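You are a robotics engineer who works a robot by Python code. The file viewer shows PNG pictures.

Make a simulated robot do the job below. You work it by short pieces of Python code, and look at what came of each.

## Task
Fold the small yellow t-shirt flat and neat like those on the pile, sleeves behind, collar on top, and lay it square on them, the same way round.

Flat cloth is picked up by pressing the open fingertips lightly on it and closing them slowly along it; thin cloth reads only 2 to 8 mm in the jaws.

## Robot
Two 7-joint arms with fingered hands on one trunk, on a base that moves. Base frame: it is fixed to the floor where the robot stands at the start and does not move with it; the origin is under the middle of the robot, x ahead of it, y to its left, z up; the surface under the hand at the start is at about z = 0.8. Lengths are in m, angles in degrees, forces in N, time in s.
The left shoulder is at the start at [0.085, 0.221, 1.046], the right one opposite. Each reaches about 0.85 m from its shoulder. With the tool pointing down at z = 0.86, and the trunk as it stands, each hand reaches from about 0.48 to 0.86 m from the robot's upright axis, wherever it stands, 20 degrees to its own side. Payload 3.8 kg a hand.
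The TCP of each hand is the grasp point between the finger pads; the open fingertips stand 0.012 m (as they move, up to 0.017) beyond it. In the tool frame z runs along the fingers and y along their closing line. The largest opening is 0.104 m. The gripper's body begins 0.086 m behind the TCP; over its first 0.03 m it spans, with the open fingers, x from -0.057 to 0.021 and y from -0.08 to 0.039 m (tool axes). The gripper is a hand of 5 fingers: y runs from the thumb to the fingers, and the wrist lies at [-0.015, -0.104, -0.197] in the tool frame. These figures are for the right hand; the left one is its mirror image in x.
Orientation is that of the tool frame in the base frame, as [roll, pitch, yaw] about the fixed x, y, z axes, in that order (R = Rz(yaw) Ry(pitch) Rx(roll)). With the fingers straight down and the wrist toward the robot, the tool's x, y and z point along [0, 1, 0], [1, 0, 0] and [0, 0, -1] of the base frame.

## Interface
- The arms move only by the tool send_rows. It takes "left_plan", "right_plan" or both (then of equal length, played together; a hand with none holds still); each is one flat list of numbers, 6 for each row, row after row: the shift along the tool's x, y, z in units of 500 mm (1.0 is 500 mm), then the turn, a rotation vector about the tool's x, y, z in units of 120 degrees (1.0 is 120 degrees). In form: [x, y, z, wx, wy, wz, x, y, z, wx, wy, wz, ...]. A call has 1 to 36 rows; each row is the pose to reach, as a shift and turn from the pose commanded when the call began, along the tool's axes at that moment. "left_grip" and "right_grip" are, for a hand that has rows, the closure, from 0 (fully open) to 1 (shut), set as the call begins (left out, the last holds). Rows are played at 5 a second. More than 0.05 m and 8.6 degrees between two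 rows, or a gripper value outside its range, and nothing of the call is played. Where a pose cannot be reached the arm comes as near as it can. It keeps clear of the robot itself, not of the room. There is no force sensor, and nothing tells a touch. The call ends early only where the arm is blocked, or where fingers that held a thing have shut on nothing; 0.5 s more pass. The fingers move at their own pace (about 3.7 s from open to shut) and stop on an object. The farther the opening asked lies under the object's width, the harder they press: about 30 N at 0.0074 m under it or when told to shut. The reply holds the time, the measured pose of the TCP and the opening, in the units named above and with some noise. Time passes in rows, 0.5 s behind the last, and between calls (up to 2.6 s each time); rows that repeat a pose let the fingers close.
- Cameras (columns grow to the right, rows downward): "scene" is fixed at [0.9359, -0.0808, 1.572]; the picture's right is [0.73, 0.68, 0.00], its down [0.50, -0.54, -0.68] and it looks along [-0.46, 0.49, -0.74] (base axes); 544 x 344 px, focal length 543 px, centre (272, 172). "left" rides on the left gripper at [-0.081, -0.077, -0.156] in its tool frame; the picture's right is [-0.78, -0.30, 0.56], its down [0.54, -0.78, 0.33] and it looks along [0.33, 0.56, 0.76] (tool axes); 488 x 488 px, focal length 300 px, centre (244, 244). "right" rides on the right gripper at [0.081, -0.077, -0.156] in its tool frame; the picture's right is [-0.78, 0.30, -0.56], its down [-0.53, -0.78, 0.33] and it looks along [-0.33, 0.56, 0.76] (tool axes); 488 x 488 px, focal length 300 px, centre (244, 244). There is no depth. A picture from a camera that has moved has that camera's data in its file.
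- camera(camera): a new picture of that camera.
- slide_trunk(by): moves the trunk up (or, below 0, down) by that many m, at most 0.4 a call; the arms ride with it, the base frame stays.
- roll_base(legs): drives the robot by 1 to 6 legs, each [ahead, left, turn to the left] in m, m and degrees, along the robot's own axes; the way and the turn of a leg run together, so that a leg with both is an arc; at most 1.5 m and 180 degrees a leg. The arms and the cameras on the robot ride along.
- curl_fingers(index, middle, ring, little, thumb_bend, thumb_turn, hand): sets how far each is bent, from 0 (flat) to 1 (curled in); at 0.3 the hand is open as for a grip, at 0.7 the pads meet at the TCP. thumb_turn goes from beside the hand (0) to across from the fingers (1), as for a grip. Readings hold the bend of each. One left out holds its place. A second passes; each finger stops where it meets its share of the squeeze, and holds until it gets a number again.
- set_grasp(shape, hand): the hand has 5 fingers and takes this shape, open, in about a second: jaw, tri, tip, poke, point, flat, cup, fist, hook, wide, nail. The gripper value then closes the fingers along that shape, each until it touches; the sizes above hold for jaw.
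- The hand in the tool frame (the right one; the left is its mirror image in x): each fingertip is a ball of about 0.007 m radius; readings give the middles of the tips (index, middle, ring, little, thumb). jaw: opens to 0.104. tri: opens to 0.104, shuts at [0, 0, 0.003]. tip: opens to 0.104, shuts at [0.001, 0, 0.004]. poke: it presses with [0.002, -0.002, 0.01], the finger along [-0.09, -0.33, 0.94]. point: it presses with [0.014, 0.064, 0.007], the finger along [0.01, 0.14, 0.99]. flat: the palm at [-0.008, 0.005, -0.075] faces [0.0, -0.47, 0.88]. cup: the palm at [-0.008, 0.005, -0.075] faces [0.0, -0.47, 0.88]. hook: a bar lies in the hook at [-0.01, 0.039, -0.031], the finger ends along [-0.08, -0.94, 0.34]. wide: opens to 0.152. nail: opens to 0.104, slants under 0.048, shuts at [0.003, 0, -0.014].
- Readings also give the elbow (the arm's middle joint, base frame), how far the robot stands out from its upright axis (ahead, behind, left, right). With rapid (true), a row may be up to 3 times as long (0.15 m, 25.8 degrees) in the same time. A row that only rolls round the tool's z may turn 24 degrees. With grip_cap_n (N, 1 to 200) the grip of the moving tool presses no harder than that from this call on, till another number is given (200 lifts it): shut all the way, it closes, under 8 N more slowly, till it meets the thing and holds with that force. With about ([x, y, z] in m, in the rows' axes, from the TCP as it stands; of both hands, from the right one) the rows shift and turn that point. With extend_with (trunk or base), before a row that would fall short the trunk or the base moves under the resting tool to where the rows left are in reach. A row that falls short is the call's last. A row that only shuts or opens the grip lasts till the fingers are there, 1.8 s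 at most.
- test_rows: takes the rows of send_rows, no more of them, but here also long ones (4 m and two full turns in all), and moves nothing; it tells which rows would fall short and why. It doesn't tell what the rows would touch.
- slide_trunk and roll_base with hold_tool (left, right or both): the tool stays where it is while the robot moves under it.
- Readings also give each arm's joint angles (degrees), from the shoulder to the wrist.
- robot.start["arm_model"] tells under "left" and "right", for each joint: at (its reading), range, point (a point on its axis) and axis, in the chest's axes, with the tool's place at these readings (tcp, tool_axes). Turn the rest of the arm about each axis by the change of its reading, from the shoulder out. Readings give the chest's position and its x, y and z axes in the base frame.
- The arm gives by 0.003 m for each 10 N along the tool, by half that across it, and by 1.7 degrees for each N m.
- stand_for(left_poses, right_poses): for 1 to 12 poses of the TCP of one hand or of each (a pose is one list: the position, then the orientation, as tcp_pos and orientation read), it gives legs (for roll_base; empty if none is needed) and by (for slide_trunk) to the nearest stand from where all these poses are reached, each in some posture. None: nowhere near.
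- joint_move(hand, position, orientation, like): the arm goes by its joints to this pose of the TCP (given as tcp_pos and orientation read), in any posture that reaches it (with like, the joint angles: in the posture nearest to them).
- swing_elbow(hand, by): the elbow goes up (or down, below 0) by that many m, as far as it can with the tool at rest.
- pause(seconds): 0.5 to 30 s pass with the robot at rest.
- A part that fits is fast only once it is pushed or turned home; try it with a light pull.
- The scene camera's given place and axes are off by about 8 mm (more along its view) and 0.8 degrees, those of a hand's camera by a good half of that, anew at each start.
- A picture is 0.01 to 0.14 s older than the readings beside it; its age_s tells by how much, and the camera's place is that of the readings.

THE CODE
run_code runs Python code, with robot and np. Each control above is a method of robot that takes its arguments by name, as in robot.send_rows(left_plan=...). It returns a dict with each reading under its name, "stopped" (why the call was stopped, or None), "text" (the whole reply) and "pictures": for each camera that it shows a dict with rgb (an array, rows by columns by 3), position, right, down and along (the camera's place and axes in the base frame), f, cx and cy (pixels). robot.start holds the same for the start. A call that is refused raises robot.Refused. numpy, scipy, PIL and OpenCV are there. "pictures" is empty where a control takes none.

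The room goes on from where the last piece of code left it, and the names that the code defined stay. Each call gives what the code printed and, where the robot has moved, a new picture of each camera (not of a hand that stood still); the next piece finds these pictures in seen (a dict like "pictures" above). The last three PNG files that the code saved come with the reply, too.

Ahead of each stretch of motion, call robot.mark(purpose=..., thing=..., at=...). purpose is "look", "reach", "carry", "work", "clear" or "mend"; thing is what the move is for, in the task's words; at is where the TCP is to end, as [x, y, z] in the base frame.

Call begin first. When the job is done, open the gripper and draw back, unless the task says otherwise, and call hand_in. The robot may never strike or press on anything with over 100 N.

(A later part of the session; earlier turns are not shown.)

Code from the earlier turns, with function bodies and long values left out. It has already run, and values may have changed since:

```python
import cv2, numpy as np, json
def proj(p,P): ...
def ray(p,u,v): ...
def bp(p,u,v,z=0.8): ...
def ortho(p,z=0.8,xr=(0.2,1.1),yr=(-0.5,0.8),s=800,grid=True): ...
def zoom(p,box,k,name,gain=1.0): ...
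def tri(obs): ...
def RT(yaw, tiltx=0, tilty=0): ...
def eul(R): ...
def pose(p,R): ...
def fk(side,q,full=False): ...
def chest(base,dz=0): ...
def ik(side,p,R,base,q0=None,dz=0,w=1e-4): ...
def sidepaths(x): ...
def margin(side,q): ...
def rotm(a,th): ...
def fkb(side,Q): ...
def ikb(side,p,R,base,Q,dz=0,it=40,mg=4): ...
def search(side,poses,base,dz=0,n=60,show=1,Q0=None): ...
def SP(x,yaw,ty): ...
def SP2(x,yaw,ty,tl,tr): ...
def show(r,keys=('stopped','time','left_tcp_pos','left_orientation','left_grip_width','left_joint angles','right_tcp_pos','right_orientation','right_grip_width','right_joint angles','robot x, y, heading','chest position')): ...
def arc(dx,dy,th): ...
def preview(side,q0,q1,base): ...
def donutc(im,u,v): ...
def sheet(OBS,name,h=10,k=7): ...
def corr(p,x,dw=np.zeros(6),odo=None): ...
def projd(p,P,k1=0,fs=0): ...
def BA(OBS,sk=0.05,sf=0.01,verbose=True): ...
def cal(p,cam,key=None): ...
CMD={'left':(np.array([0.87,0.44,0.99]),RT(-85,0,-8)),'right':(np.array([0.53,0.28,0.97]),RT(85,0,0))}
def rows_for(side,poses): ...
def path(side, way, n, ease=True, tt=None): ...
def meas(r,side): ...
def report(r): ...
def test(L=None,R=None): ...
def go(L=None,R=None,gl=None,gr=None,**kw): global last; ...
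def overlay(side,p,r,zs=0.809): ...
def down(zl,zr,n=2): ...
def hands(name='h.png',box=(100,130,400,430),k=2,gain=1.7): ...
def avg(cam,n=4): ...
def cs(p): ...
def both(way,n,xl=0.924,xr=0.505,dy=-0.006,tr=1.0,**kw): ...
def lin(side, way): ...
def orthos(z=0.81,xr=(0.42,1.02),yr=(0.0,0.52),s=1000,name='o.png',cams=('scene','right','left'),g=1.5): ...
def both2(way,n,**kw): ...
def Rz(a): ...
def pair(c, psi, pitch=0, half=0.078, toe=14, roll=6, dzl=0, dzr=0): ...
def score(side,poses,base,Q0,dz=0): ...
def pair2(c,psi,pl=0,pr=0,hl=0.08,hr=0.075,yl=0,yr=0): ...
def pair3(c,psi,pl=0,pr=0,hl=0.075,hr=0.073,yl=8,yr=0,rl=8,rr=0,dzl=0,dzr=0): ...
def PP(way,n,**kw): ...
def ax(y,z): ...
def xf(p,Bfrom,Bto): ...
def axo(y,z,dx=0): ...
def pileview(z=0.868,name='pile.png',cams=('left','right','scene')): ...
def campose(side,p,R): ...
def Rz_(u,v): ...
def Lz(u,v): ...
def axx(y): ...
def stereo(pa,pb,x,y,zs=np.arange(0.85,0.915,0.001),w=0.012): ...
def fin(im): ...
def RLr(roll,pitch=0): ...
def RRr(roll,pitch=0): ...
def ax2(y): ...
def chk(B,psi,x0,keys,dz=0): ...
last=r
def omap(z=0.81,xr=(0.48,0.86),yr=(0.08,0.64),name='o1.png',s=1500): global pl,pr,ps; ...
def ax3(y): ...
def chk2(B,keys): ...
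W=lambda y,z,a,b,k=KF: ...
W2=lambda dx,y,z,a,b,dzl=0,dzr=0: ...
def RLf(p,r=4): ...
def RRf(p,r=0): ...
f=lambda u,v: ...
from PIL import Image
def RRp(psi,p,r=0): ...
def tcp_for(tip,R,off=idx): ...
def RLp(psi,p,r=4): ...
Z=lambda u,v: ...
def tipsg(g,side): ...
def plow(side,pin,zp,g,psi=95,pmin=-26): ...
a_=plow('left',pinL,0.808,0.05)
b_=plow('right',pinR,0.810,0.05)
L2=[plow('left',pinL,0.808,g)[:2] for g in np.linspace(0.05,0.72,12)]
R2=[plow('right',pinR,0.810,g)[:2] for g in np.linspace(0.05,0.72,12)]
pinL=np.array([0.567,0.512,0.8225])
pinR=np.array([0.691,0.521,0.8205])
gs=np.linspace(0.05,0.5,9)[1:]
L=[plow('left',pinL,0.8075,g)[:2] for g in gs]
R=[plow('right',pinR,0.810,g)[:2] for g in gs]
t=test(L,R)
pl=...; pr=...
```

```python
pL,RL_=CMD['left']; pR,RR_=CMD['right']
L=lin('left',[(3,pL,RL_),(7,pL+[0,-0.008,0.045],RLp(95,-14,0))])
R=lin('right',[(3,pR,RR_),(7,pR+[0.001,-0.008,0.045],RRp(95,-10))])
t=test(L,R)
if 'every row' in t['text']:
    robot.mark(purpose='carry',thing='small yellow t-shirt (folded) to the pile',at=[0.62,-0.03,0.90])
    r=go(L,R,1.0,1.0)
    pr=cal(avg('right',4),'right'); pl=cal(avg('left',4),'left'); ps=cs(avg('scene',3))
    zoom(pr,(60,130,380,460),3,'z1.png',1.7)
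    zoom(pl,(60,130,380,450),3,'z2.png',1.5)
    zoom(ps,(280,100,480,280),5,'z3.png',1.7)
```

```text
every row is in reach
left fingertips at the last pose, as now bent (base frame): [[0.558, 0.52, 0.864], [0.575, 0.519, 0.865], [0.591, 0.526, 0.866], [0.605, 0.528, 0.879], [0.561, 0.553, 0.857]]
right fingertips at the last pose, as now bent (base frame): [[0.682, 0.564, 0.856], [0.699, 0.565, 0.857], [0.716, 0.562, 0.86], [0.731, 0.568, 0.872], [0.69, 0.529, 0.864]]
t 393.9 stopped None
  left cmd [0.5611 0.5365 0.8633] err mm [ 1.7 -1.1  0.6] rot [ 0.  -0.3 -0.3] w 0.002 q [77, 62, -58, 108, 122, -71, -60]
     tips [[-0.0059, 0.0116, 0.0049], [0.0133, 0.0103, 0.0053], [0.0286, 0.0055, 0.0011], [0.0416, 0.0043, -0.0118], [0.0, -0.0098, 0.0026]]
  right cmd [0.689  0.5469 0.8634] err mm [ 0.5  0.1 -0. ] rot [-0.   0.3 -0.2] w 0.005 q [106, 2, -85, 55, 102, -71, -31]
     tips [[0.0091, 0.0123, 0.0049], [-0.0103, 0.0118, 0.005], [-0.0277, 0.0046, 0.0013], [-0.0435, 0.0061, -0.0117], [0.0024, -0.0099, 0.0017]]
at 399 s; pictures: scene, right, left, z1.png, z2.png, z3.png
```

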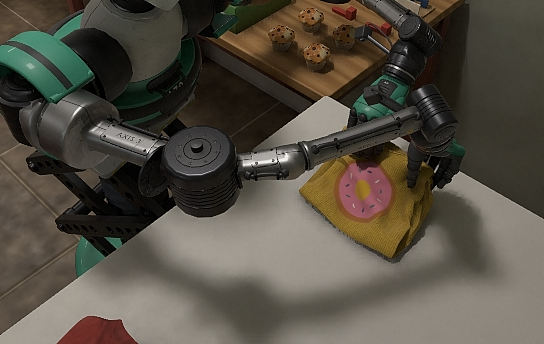

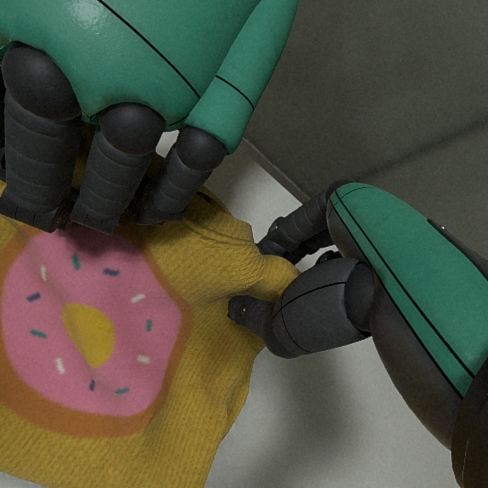

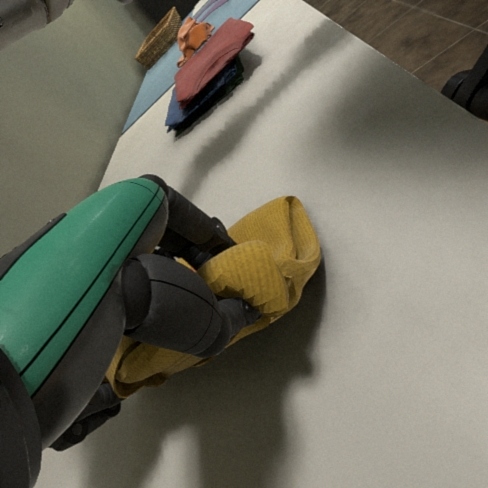

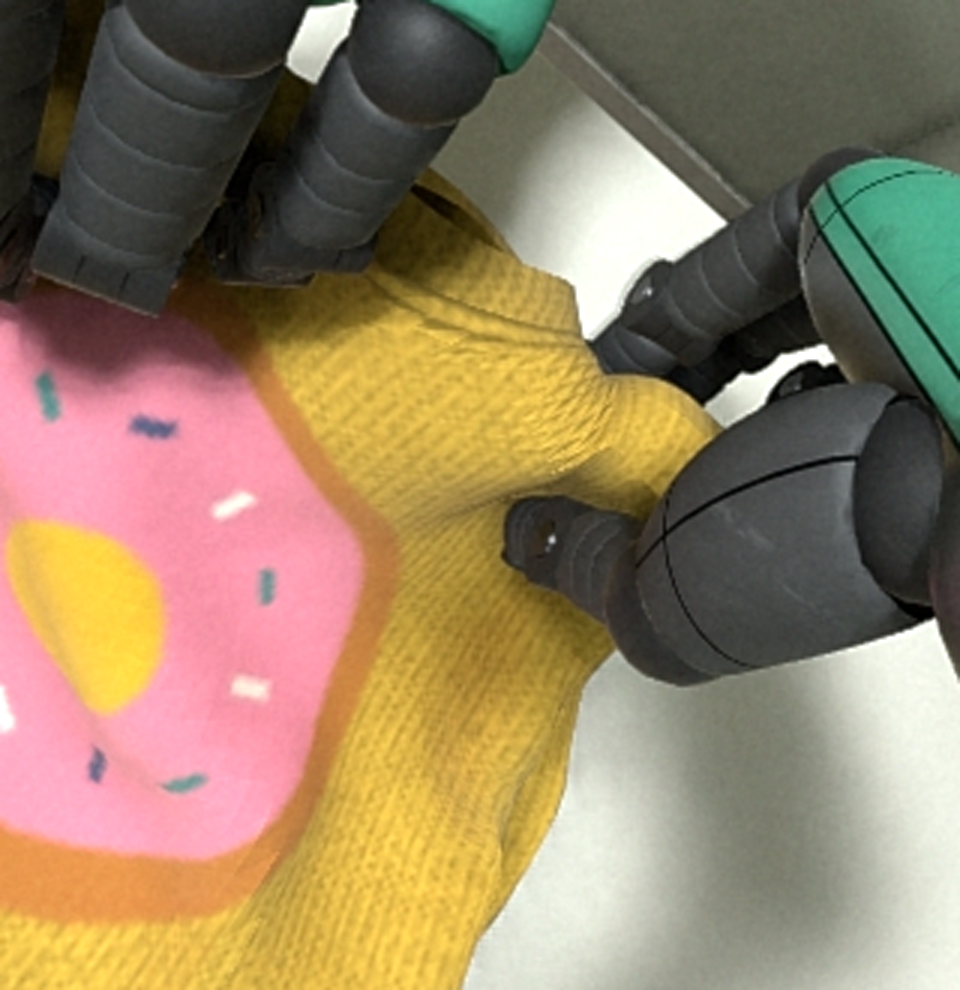

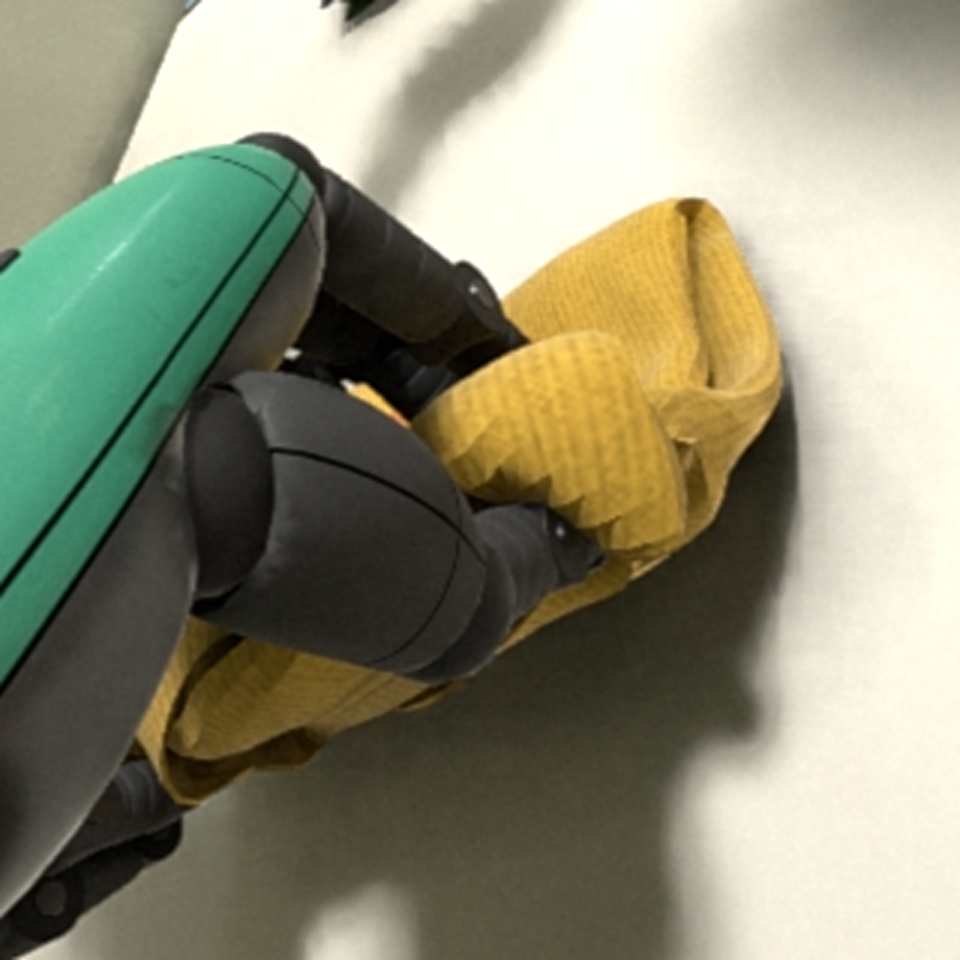

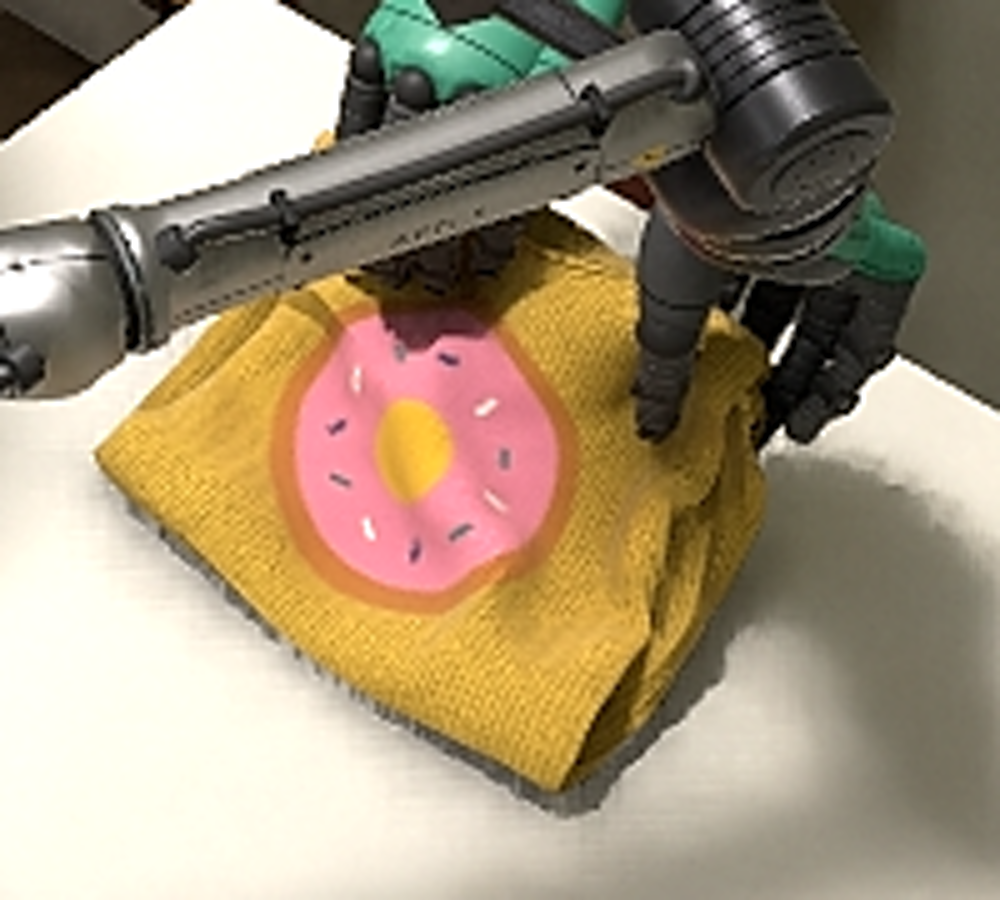

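```python
pL,RL_=CMD['left']; pR,RR_=CMD['right']
def both(dy,z,dx=0.0,psi=95,pl_=-14,pr_=-10,sp=0.0):
    c=(pL+pR)/2; d=(pR-pL)/2; Rr=Rz(psi-95); d=Rr@d; d=d*(1+sp/2/np.linalg.norm(d))
    c=np.array([c[0]+dx,c[1]+dy,z])
    return (c-d,RLp(psi,pl_,0)),(c+d,RRp(psi,pr_))
W=[both(-0.04,0.915,0.004),both(-0.095,0.96,0.009,95.5,-12,-9,0.002),both(-0.135,1.03,0.012,96,-10,-8,0.004)]
L=path('left',[w[0] for w in W],16); R=path('right',[w[1] for w in W],16)
t=test(L,R)
if 'every row' in t['text']:
    r=go(L,R)
    pr=cal(avg('right',4),'right'); pl=cal(avg('left',4),'left'); ps=cs(avg('scene',3))
    zoom(ps,(240,40,480,280),4,'z3.png',1.7)
    zoom(pl,(0,0,488,488),2,'z2.png',1.5)
    zoom(pr,(0,0,488,488),2,'z1.png',1.7)
```

```text
every row is in reach
left fingertips at the last pose, as now bent (base frame): [[0.567, 0.387, 1.027], [0.586, 0.39, 1.027], [0.601, 0.397, 1.029], [0.615, 0.402, 1.043], [0.571, 0.408, 1.027]]
right fingertips at the last pose, as now bent (base frame): [[0.697, 0.424, 1.023], [0.712, 0.426, 1.024], [0.731, 0.42, 1.028], [0.745, 0.426, 1.041], [0.703, 0.404, 1.029]]
t 406.6 stopped None
  left cmd [0.5713 0.4002 1.0299] err mm [ 0.7 -0.8  1.1] rot [-0.   0.1 -0.3] w 0.0017 q [103, 38, -60, 104, 117, -77, -27]
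     tips [[-0.0049, 0.0115, 0.0046], [0.0132, 0.0088, 0.0053], [0.0269, 0.0041, 0.0016], [0.0433, 0.0039, -0.0116], [-0.0002, -0.0102, 0.0016]]
  right cmd [0.7029 0.4132 1.0301] err mm [ 0.3  0.4 -0.2] rot [-0.   0.3  0. ] w 0.0053 q [120, 22, -78, 68, 112, -87, -33]
     tips [[0.005, 0.0133, 0.0051], [-0.0103, 0.0118, 0.005], [-0.0288, 0.0033, 0.0013], [-0.0435, 0.0061, -0.0117], [0.0005, -0.0101, 0.0019]]
at 412 s; pictures: scene, right, left, z3.png, z2.png, z1.png
```

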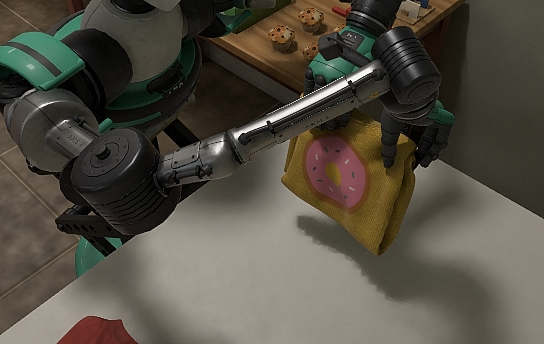

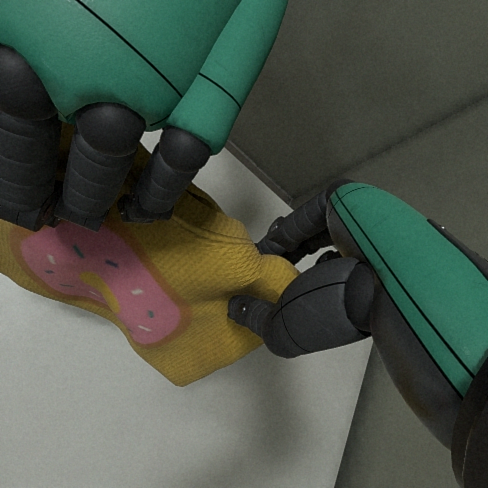

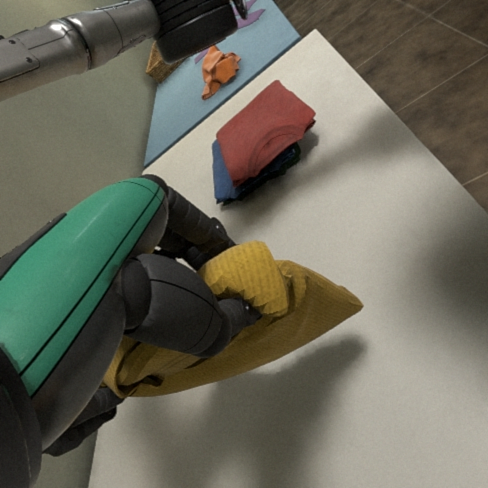

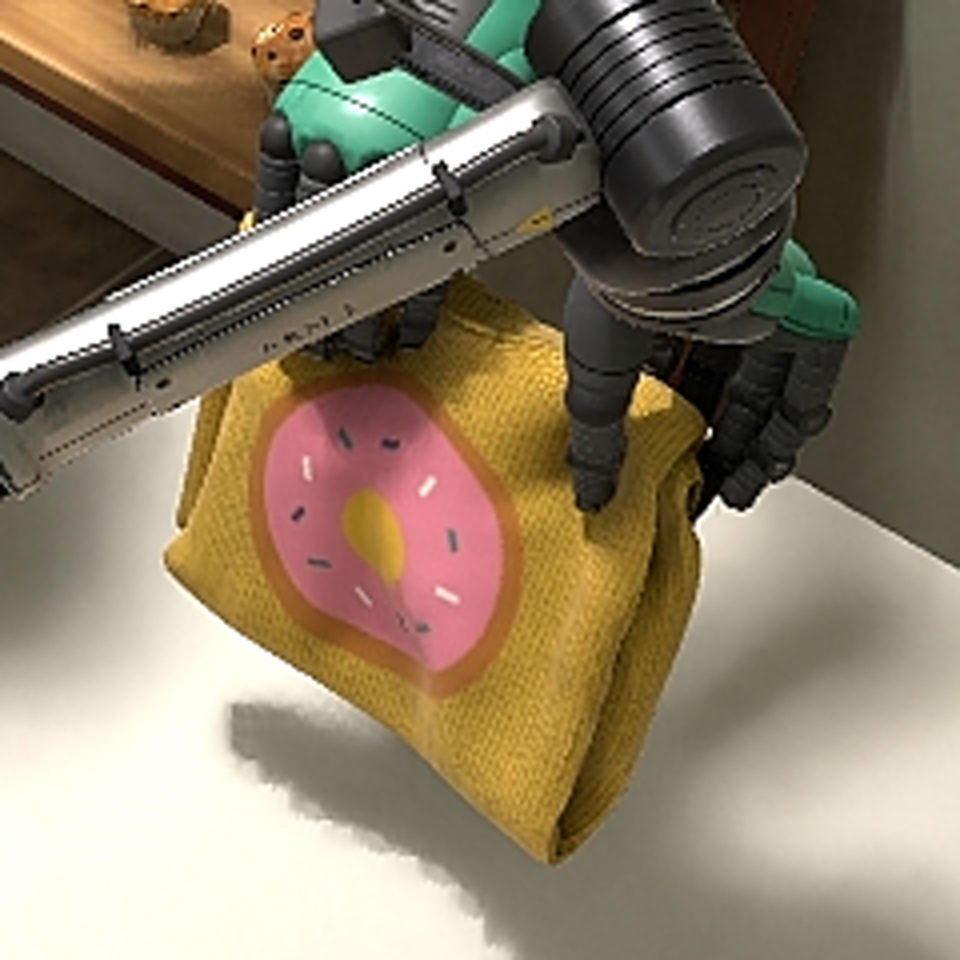

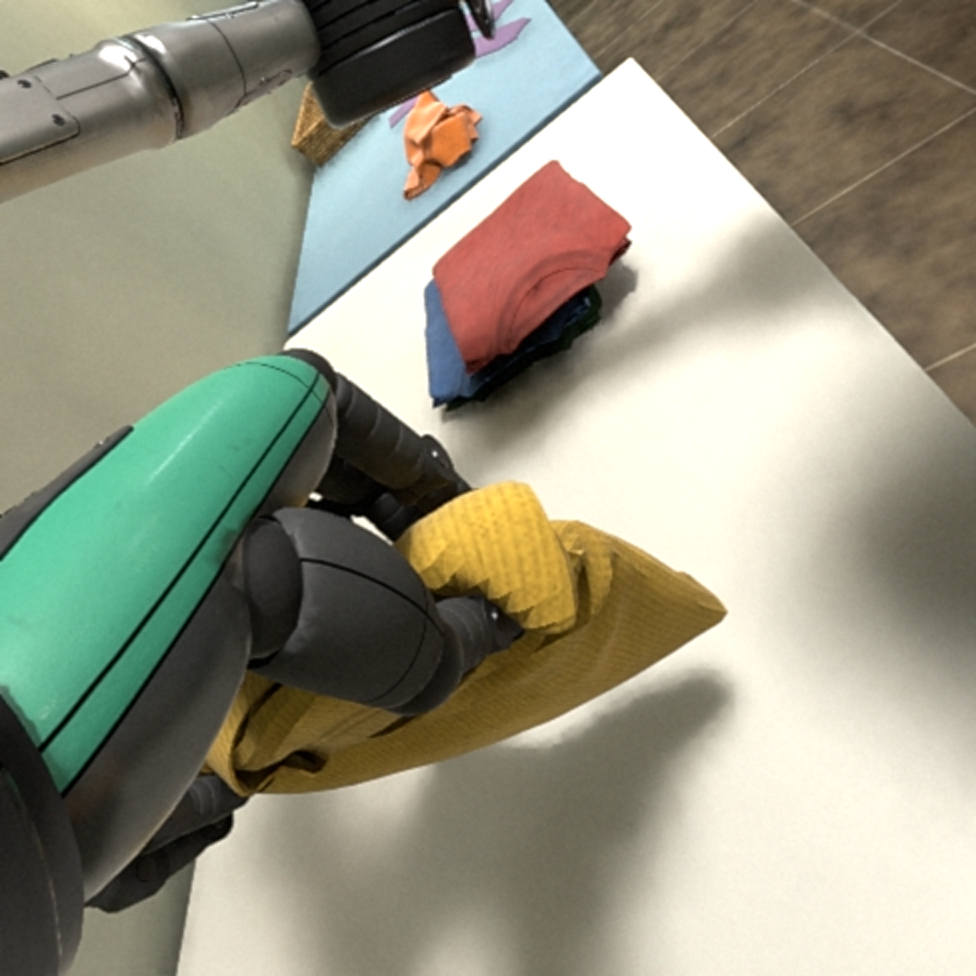

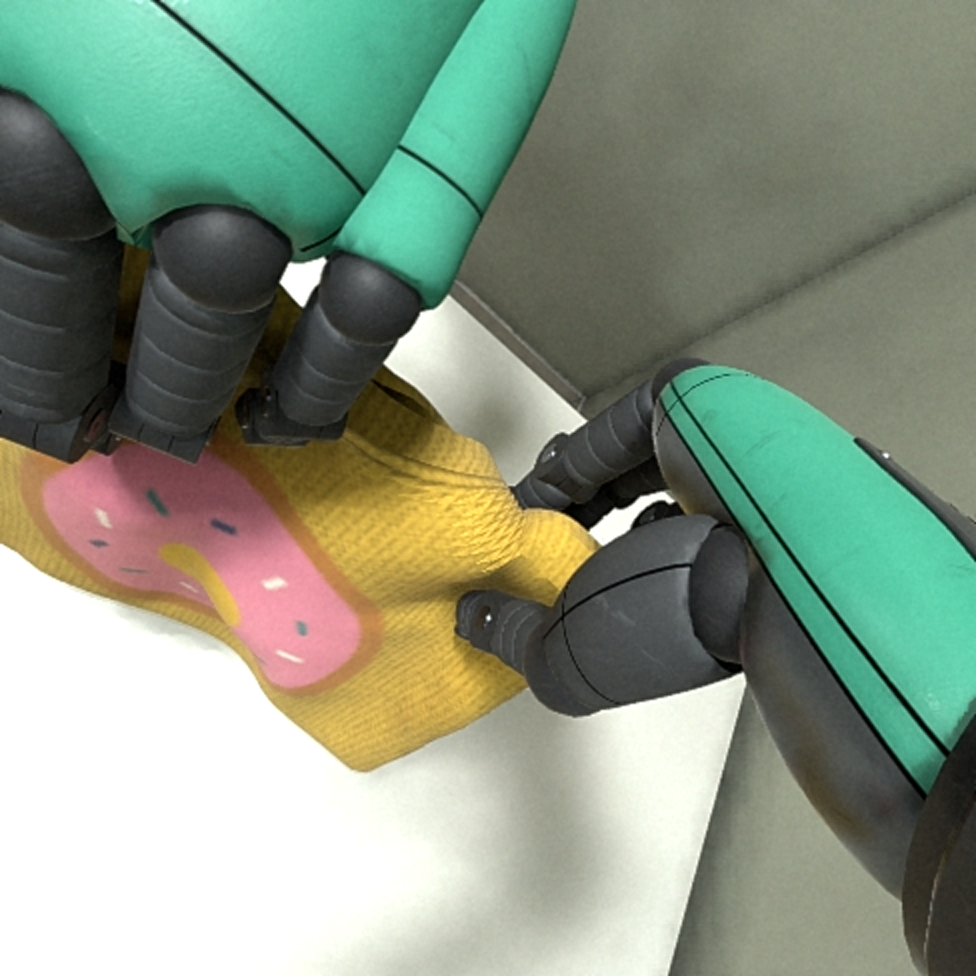

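```python
pl=cal(avg('left',8),'left')
zoom(pl,(195,65,335,225),7,'z2.png',1.6)
ims=[]
for z in (0.853,0.838):
    im=np.clip(ortho(pl,z,(0.42,0.8),(-0.29,0.12),1800)*1.6,0,255).astype(np.uint8)
    q=np.array([(0.705,0.027),(0.728,-0.193),(0.533,-0.215),(0.505,0.008)]); cv2.polylines(im,[np.c_[(0.12-q[:,1])*1800,(0.8-q[:,0])*1800].astype(np.int32)],True,(255,0,255),1); ims.append(im)
Image.fromarray(np.hstack(ims)).save('pile.png')
print('far fold corner',tri([(ps,240+555/4,40+862/4),(pr,180,385)]))
print('near fold corner',tri([(ps,240+165/4,40+560/4),(pl,345,287)]),tri([(ps,240+180/4,40+525/4),(pl,363,306)]))
im=np.clip(ortho(ps,0.853,(0.42,0.8),(-0.1,0.12),1800)*1.8,0,255).astype(np.uint8); Image.fromarray(im).save('pile2.png')
```

```text
far fold corner (array([0.7463, 0.3503, 0.8978]), [array([ 0.4, -0.1]), array([-0.6,  0.2])])
near fold corner (array([0.5413, 0.3525, 0.9045]), [array([-1.8, -0.4]), array([-1.7,  2.7])]) (array([0.5319, 0.3741, 0.901 ]), [array([-0.9, -0.2]), array([-0.9,  1.4])])
at 413 s; pictures: z2.png, pile.png, pile2.png
```

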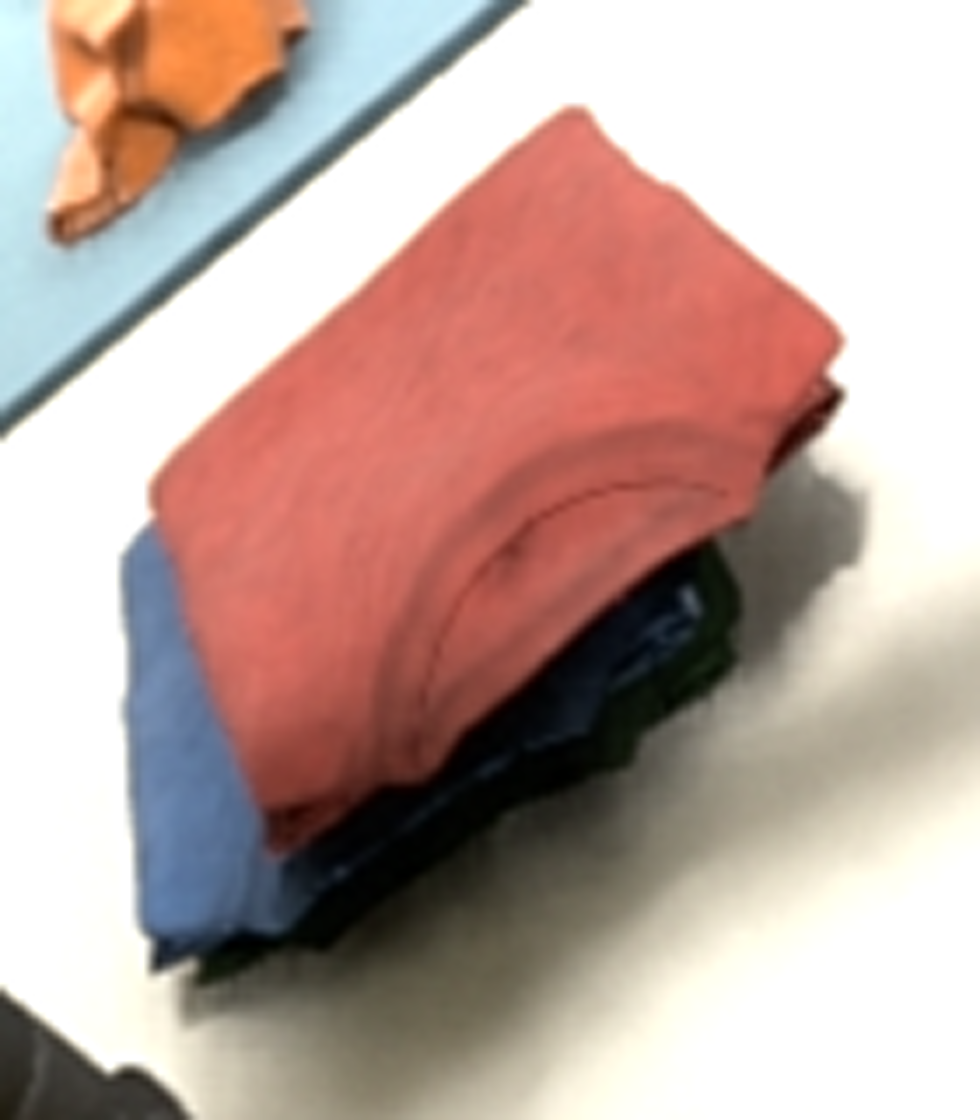

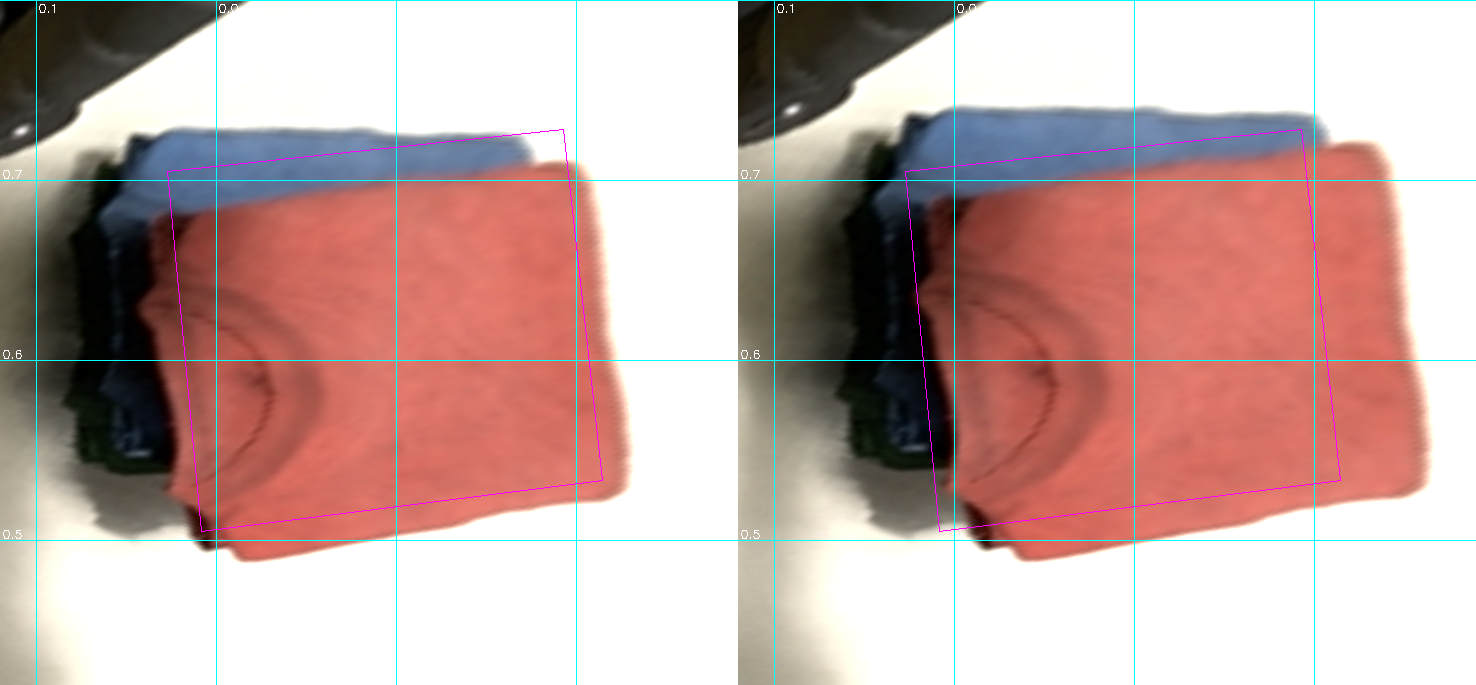

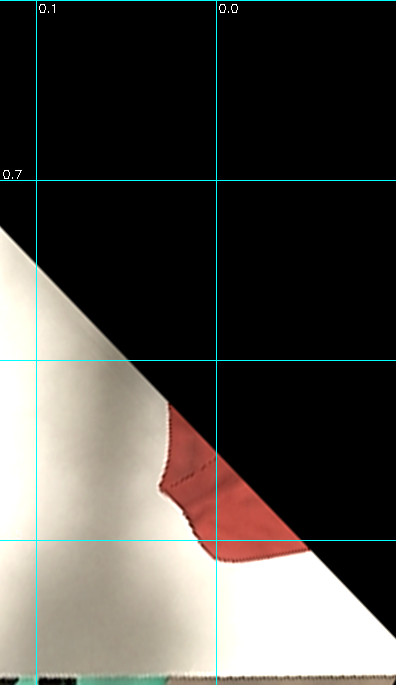

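```python
ims=[]
for c in ('left','right'):
    p=robot.start['pictures'].get(c)
    if p is None: continue
    try: p=cal(p,c)
    except Exception as e: print('nocal',e)
    im=np.clip(ortho(p,0.845,(0.42,0.8),(-0.29,0.12),1800)*1.6,0,255).astype(np.uint8)
    q=np.array([(0.705,0.027),(0.728,-0.193),(0.533,-0.215),(0.505,0.008)]); cv2.polylines(im,[np.c_[(0.12-q[:,1])*1800,(0.8-q[:,0])*1800].astype(np.int32)],True,(255,0,255),1); ims.append(im)
Image.fromarray(np.hstack(ims)).save('pile0.png')
print([k for k in last.keys()])
print({k:last[k] for k in last if 'base' in k or 'chest' in k or 'stand' in k or 'trunk' in k})
```

```text
['stopped', 'text', 'time', 'left_tcp_pos', 'left_orientation', 'left_grip_width', 'left_shape', 'left_bend', 'left_fingertips', 'left_joint angles', 'left_elbow', 'right_tcp_pos', 'right_orientation', 'right_grip_width', 'right_shape', 'right_bend', 'right_fingertips', 'right_joint angles', 'right_elbow', "left joints allow a turn about the tool's z of", "right joints allow a turn about the tool's z of", 'trunk travel left (down, up)', 'robot x, y, heading', 'stands out', 'chest position', 'chest axes', 'pictures']
{'trunk travel left (down, up)': [-0.136, 0.321], 'stands out': [0.64, 0.36, 0.46, 0.38], 'chest position': [0.1833, 0.3209, 1.0549], 'chest axes': [[0.9425, 0.2024, -0.2661], [-0.21, 0.9777, -0.0002], [0.2602, 0.0561, 0.9639]]}
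at 413 s; pictures: pile0.png
```

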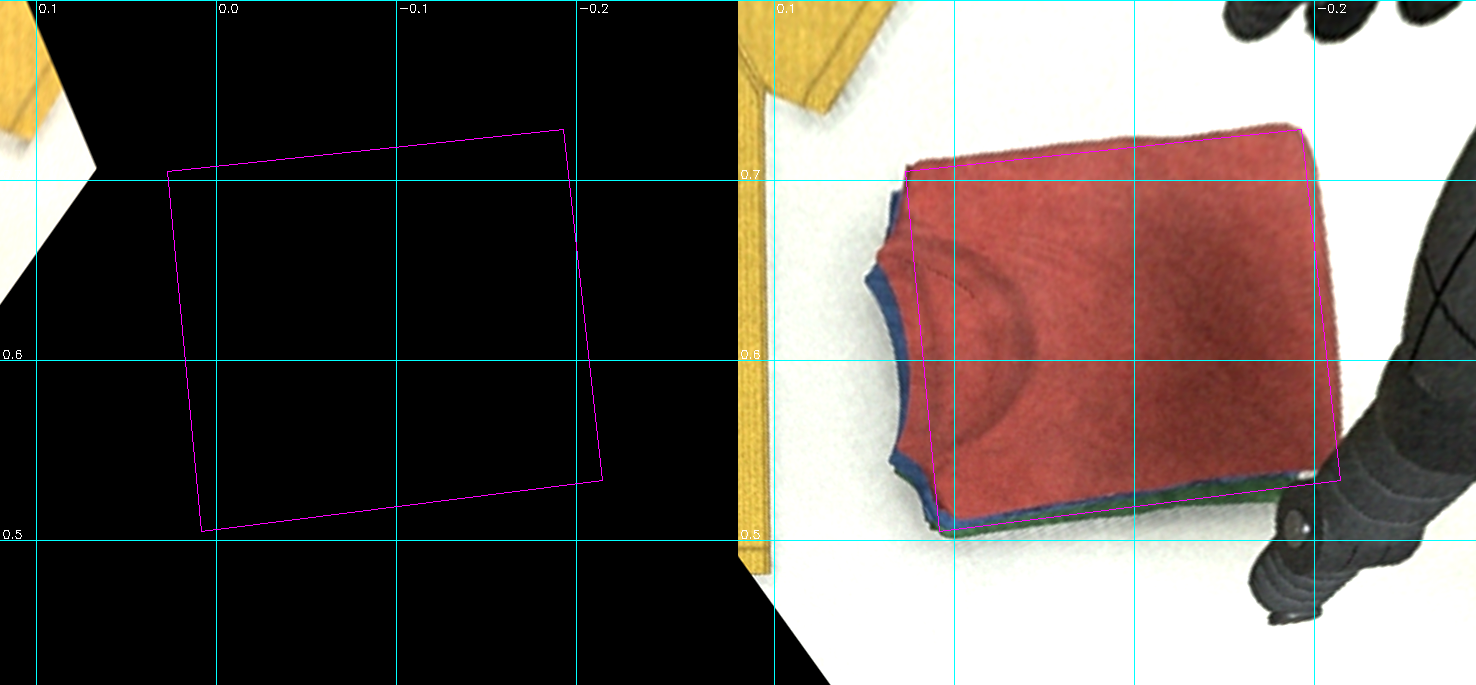

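```python
B0=last['robot x, y, heading']; print(B0)
def hands(c,psi,pl_,pr_,h=0.066):
    d=Rz(psi-90)@np.array([h,0,0]); c=np.array(c,float)
    return (c-d,RLp(psi-0.5,pl_,0)),(c+d,RRp(psi-0.5,pr_))
axr=lambda y:0.585+(0.013-y)*0.142
def laypath(yF=-0.204):
    out=[]
    for ang,ch,p in ((69,0.16,-9),(69,0.139,-9),(50,0.138,-6),(30,0.141,-2),(12,0.148,3)):
        y=yF+ch*np.cos(np.radians(ang)) if ch<0.15 else yF+0.05; z=0.858+ch*np.sin(np.radians(ang))
        out.append(hands((axr(y)-0.002,y,z),97.3,p,p))
    y=-0.02; out.append(hands((axr(y)-0.002,y,0.89),97.3,3,3)); out.append(hands((axr(y)-0.002,y,0.95),97.3,0,0))
    return out
for B in ((0.138,-0.12,7.6),(0.138,-0.2,7.6),(0.134,-0.2,12.1),(0.12,-0.2,12.1)):
    W=laypath(); Rb=Rz(B0[2]-B[2])
    L=[(xf(w[0][0],B,B0),Rb@w[0][1]) for w in W]; R=[(xf(w[1][0],B,B0),Rb@w[1][1]) for w in W]
    print(B); t=robot.test_rows(left_plan=rows_for('left',L),right_plan=rows_for('right',R)); print(t['text'].split('left fingertips')[0])
print([xf(CMD[s][0],B0,(0.134,-0.2,12.1)) for s in CMD])
```

```text
[0.1344, 0.3102, 12.1]
(0.138, -0.12, 7.6)
every row is in reach

(0.138, -0.2, 7.6)
every row is in reach

(0.134, -0.2, 12.1)
every row is in reach

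(0.12, -0.2, 12.1)
every row is in reach

[array([ 0.57085167, -0.10997379,  1.02993451]), array([ 0.70252442, -0.0969896 ,  1.03006549])]
at 413 s; pictures: scene
```

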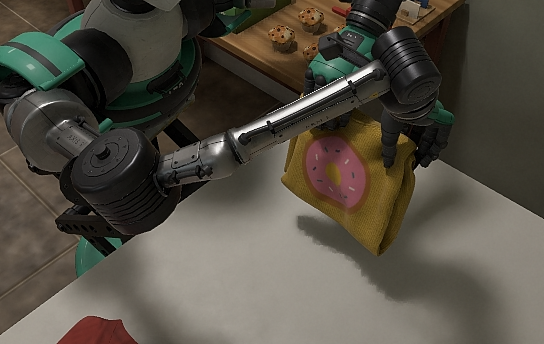

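```python
d=Rz(-B0[2])@np.array([0.116-B0[0],-0.205-B0[1],0])
robot.mark(purpose='carry',thing='small yellow t-shirt (folded) to the pile',at=[0.593,-0.058,0.89])
r=robot.roll_base(legs=[[float(d[0]),float(d[1]),0.0]]); last=r
print(r['stopped'],r['robot x, y, heading'])
for s in ('left','right'): CMD[s]=meas(r,s); print(s,CMD[s][0],r[s+'_grip_width'])
pr=cal(avg('right',5),'right'); pl=cal(avg('left',5),'left'); ps=cs(avg('scene',3))
ims=[]
for p in (pl,pr,ps):
    im=np.clip(ortho(p,0.853,(0.42,0.8),(-0.29,0.12),1400)*1.6,0,255).astype(np.uint8)
    q=np.array([(0.705,0.027),(0.728,-0.193),(0.533,-0.215),(0.505,0.008)]); cv2.polylines(im,[np.c_[(0.12-q[:,1])*1400,(0.8-q[:,0])*1400].astype(np.int32)],True,(255,0,255),1); ims.append(im)
Image.fromarray(np.hstack(ims)).save('pile.png')
```

```text
None [0.1126, -0.1985, 12.4]
left [ 0.551  -0.1126  1.0301] 0.0017
right [ 0.6816 -0.0985  1.0296] 0.0053
at 419 s; pictures: scene, right, left, pile.png
```

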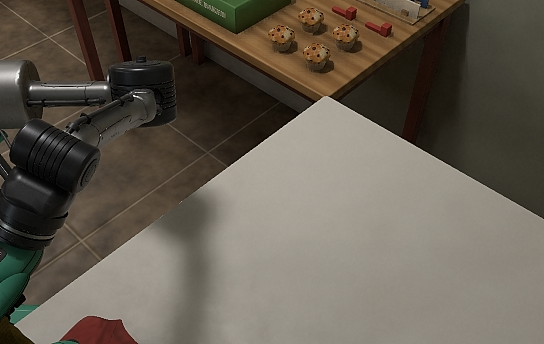

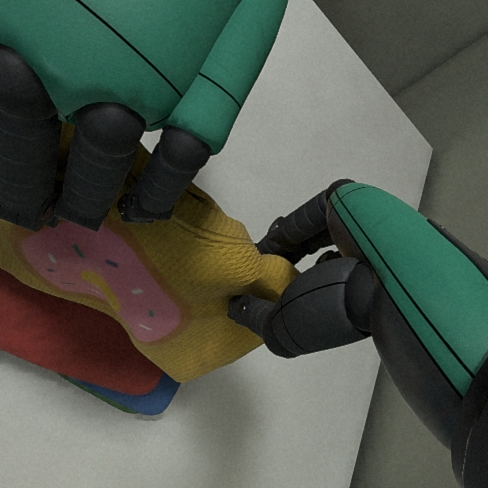

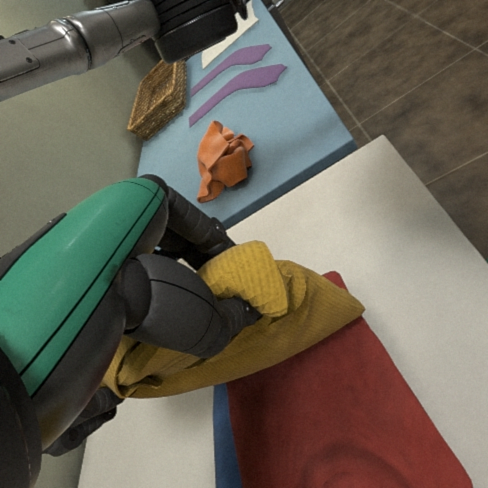

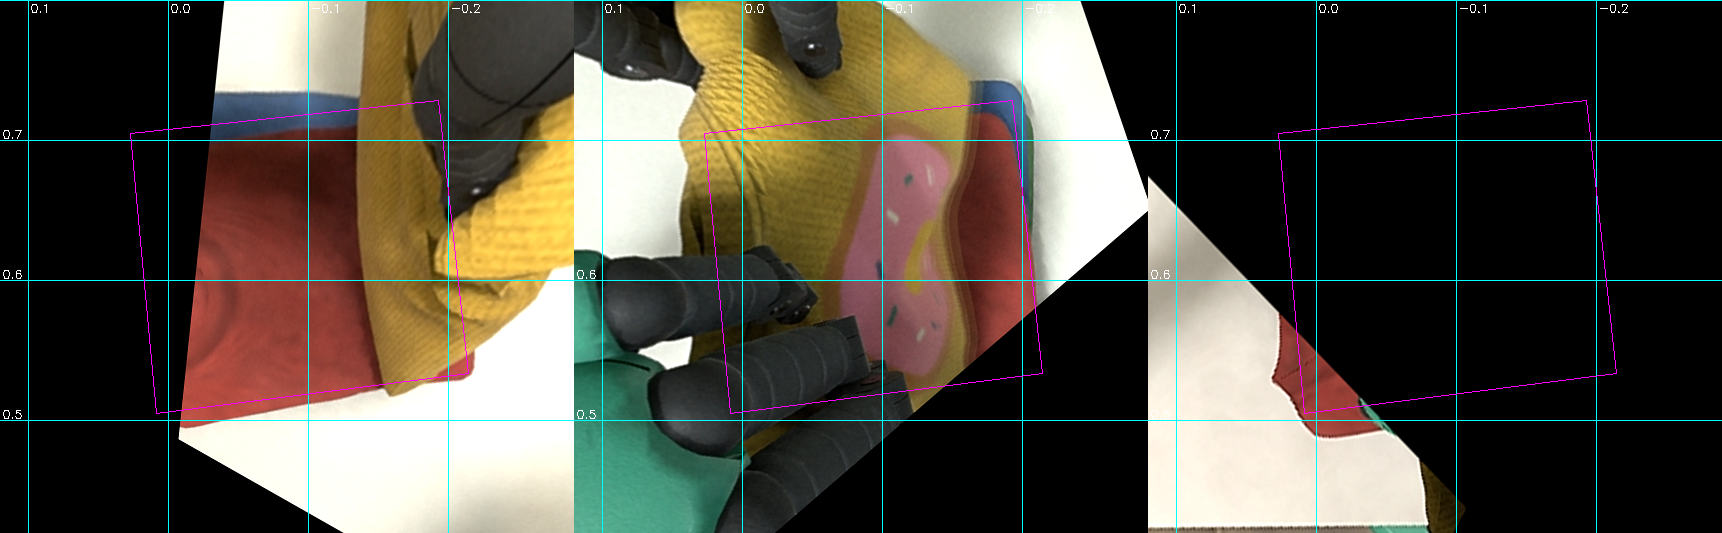

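```python
axr=lambda y:0.5955+(-0.02-y)*0.164
def lay(ang,ch,p,yF=-0.2,psi=98.6):
    y=yF+ch*np.cos(np.radians(ang)); z=0.858+ch*np.sin(np.radians(ang))
    return hands((axr(y)-0.002,y,z),psi,p,p,h=0.0657)
W=[hands((axr(-0.147)-0.002,-0.147,1.015),98.6,-10,-8,h=0.0657),lay(68,0.14,-9),lay(52,0.139,-7),lay(38,0.140,-4)]
L=path('left',[w[0] for w in W],18); R=path('right',[w[1] for w in W],18)
t=test(L,R)
def pv3(z=0.86,name='pile.png'):
    global pl,pr,ps
    pr=cal(avg('right',4),'right'); pl=cal(avg('left',4),'left'); ps=cs(avg('scene',2))
    ims=[]
    for p in (pl,pr,ps):
        im=np.clip(ortho(p,z,(0.42,0.8),(-0.29,0.12),1400)*1.6,0,255).astype(np.uint8)
        q=np.array([(0.705,0.027),(0.728,-0.193),(0.533,-0.215),(0.505,0.008)]); cv2.polylines(im,[np.c_[(0.12-q[:,1])*1400,(0.8-q[:,0])*1400].astype(np.int32)],True,(255,0,255),1); ims.append(im)
    Image.fromarray(np.hstack(ims)).save(name)
    zoom(pl,(0,0,488,488),2,'z2.png',1.5); zoom(pr,(0,0,488,488),2,'z1.png',1.7)
if 'every row' in t['text']:
    r=go(L,R); pv3()
```

```text
every row is in reach
left fingertips at the last pose, as now bent (base frame): [[0.537, -0.113, 0.94], [0.554, -0.109, 0.94], [0.567, -0.1, 0.944], [0.583, -0.098, 0.957], [0.539, -0.091, 0.942]]
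right fingertips at the last pose, as now bent (base frame): [[0.663, -0.069, 0.939], [0.678, -0.068, 0.939], [0.697, -0.073, 0.943], [0.711, -0.068, 0.956], [0.67, -0.091, 0.943]]
t 423.0 stopped None
  left cmd [ 0.54   -0.0995  0.9442] err mm [ 0.1 -1.7  0.5] rot [ 0.2  0.  -0.2] w 0.0014 q [97, 43, -66, 112, 109, -73, -26]
     tips [[-0.0049, 0.0115, 0.0046], [0.0121, 0.0094, 0.0047], [0.0276, 0.0032, 0.0009], [0.0433, 0.0039, -0.0116], [-0.0002, -0.0102, 0.0016]]
  right cmd [ 0.6699 -0.0799  0.9442] err mm [-0.3 -1.5  0.3] rot [-0.1 -0.   0.3] w 0.005 q [110, 26, -78, 78, 109, -76, -34]
     tips [[0.005, 0.0133, 0.0051], [-0.0103, 0.0118, 0.005], [-0.0288, 0.0033, 0.0013], [-0.0435, 0.0061, -0.0117], [0.0018, -0.0087, 0.0022]]
at 428 s; pictures: scene, right, left, pile.png, z2.png, z1.png
```

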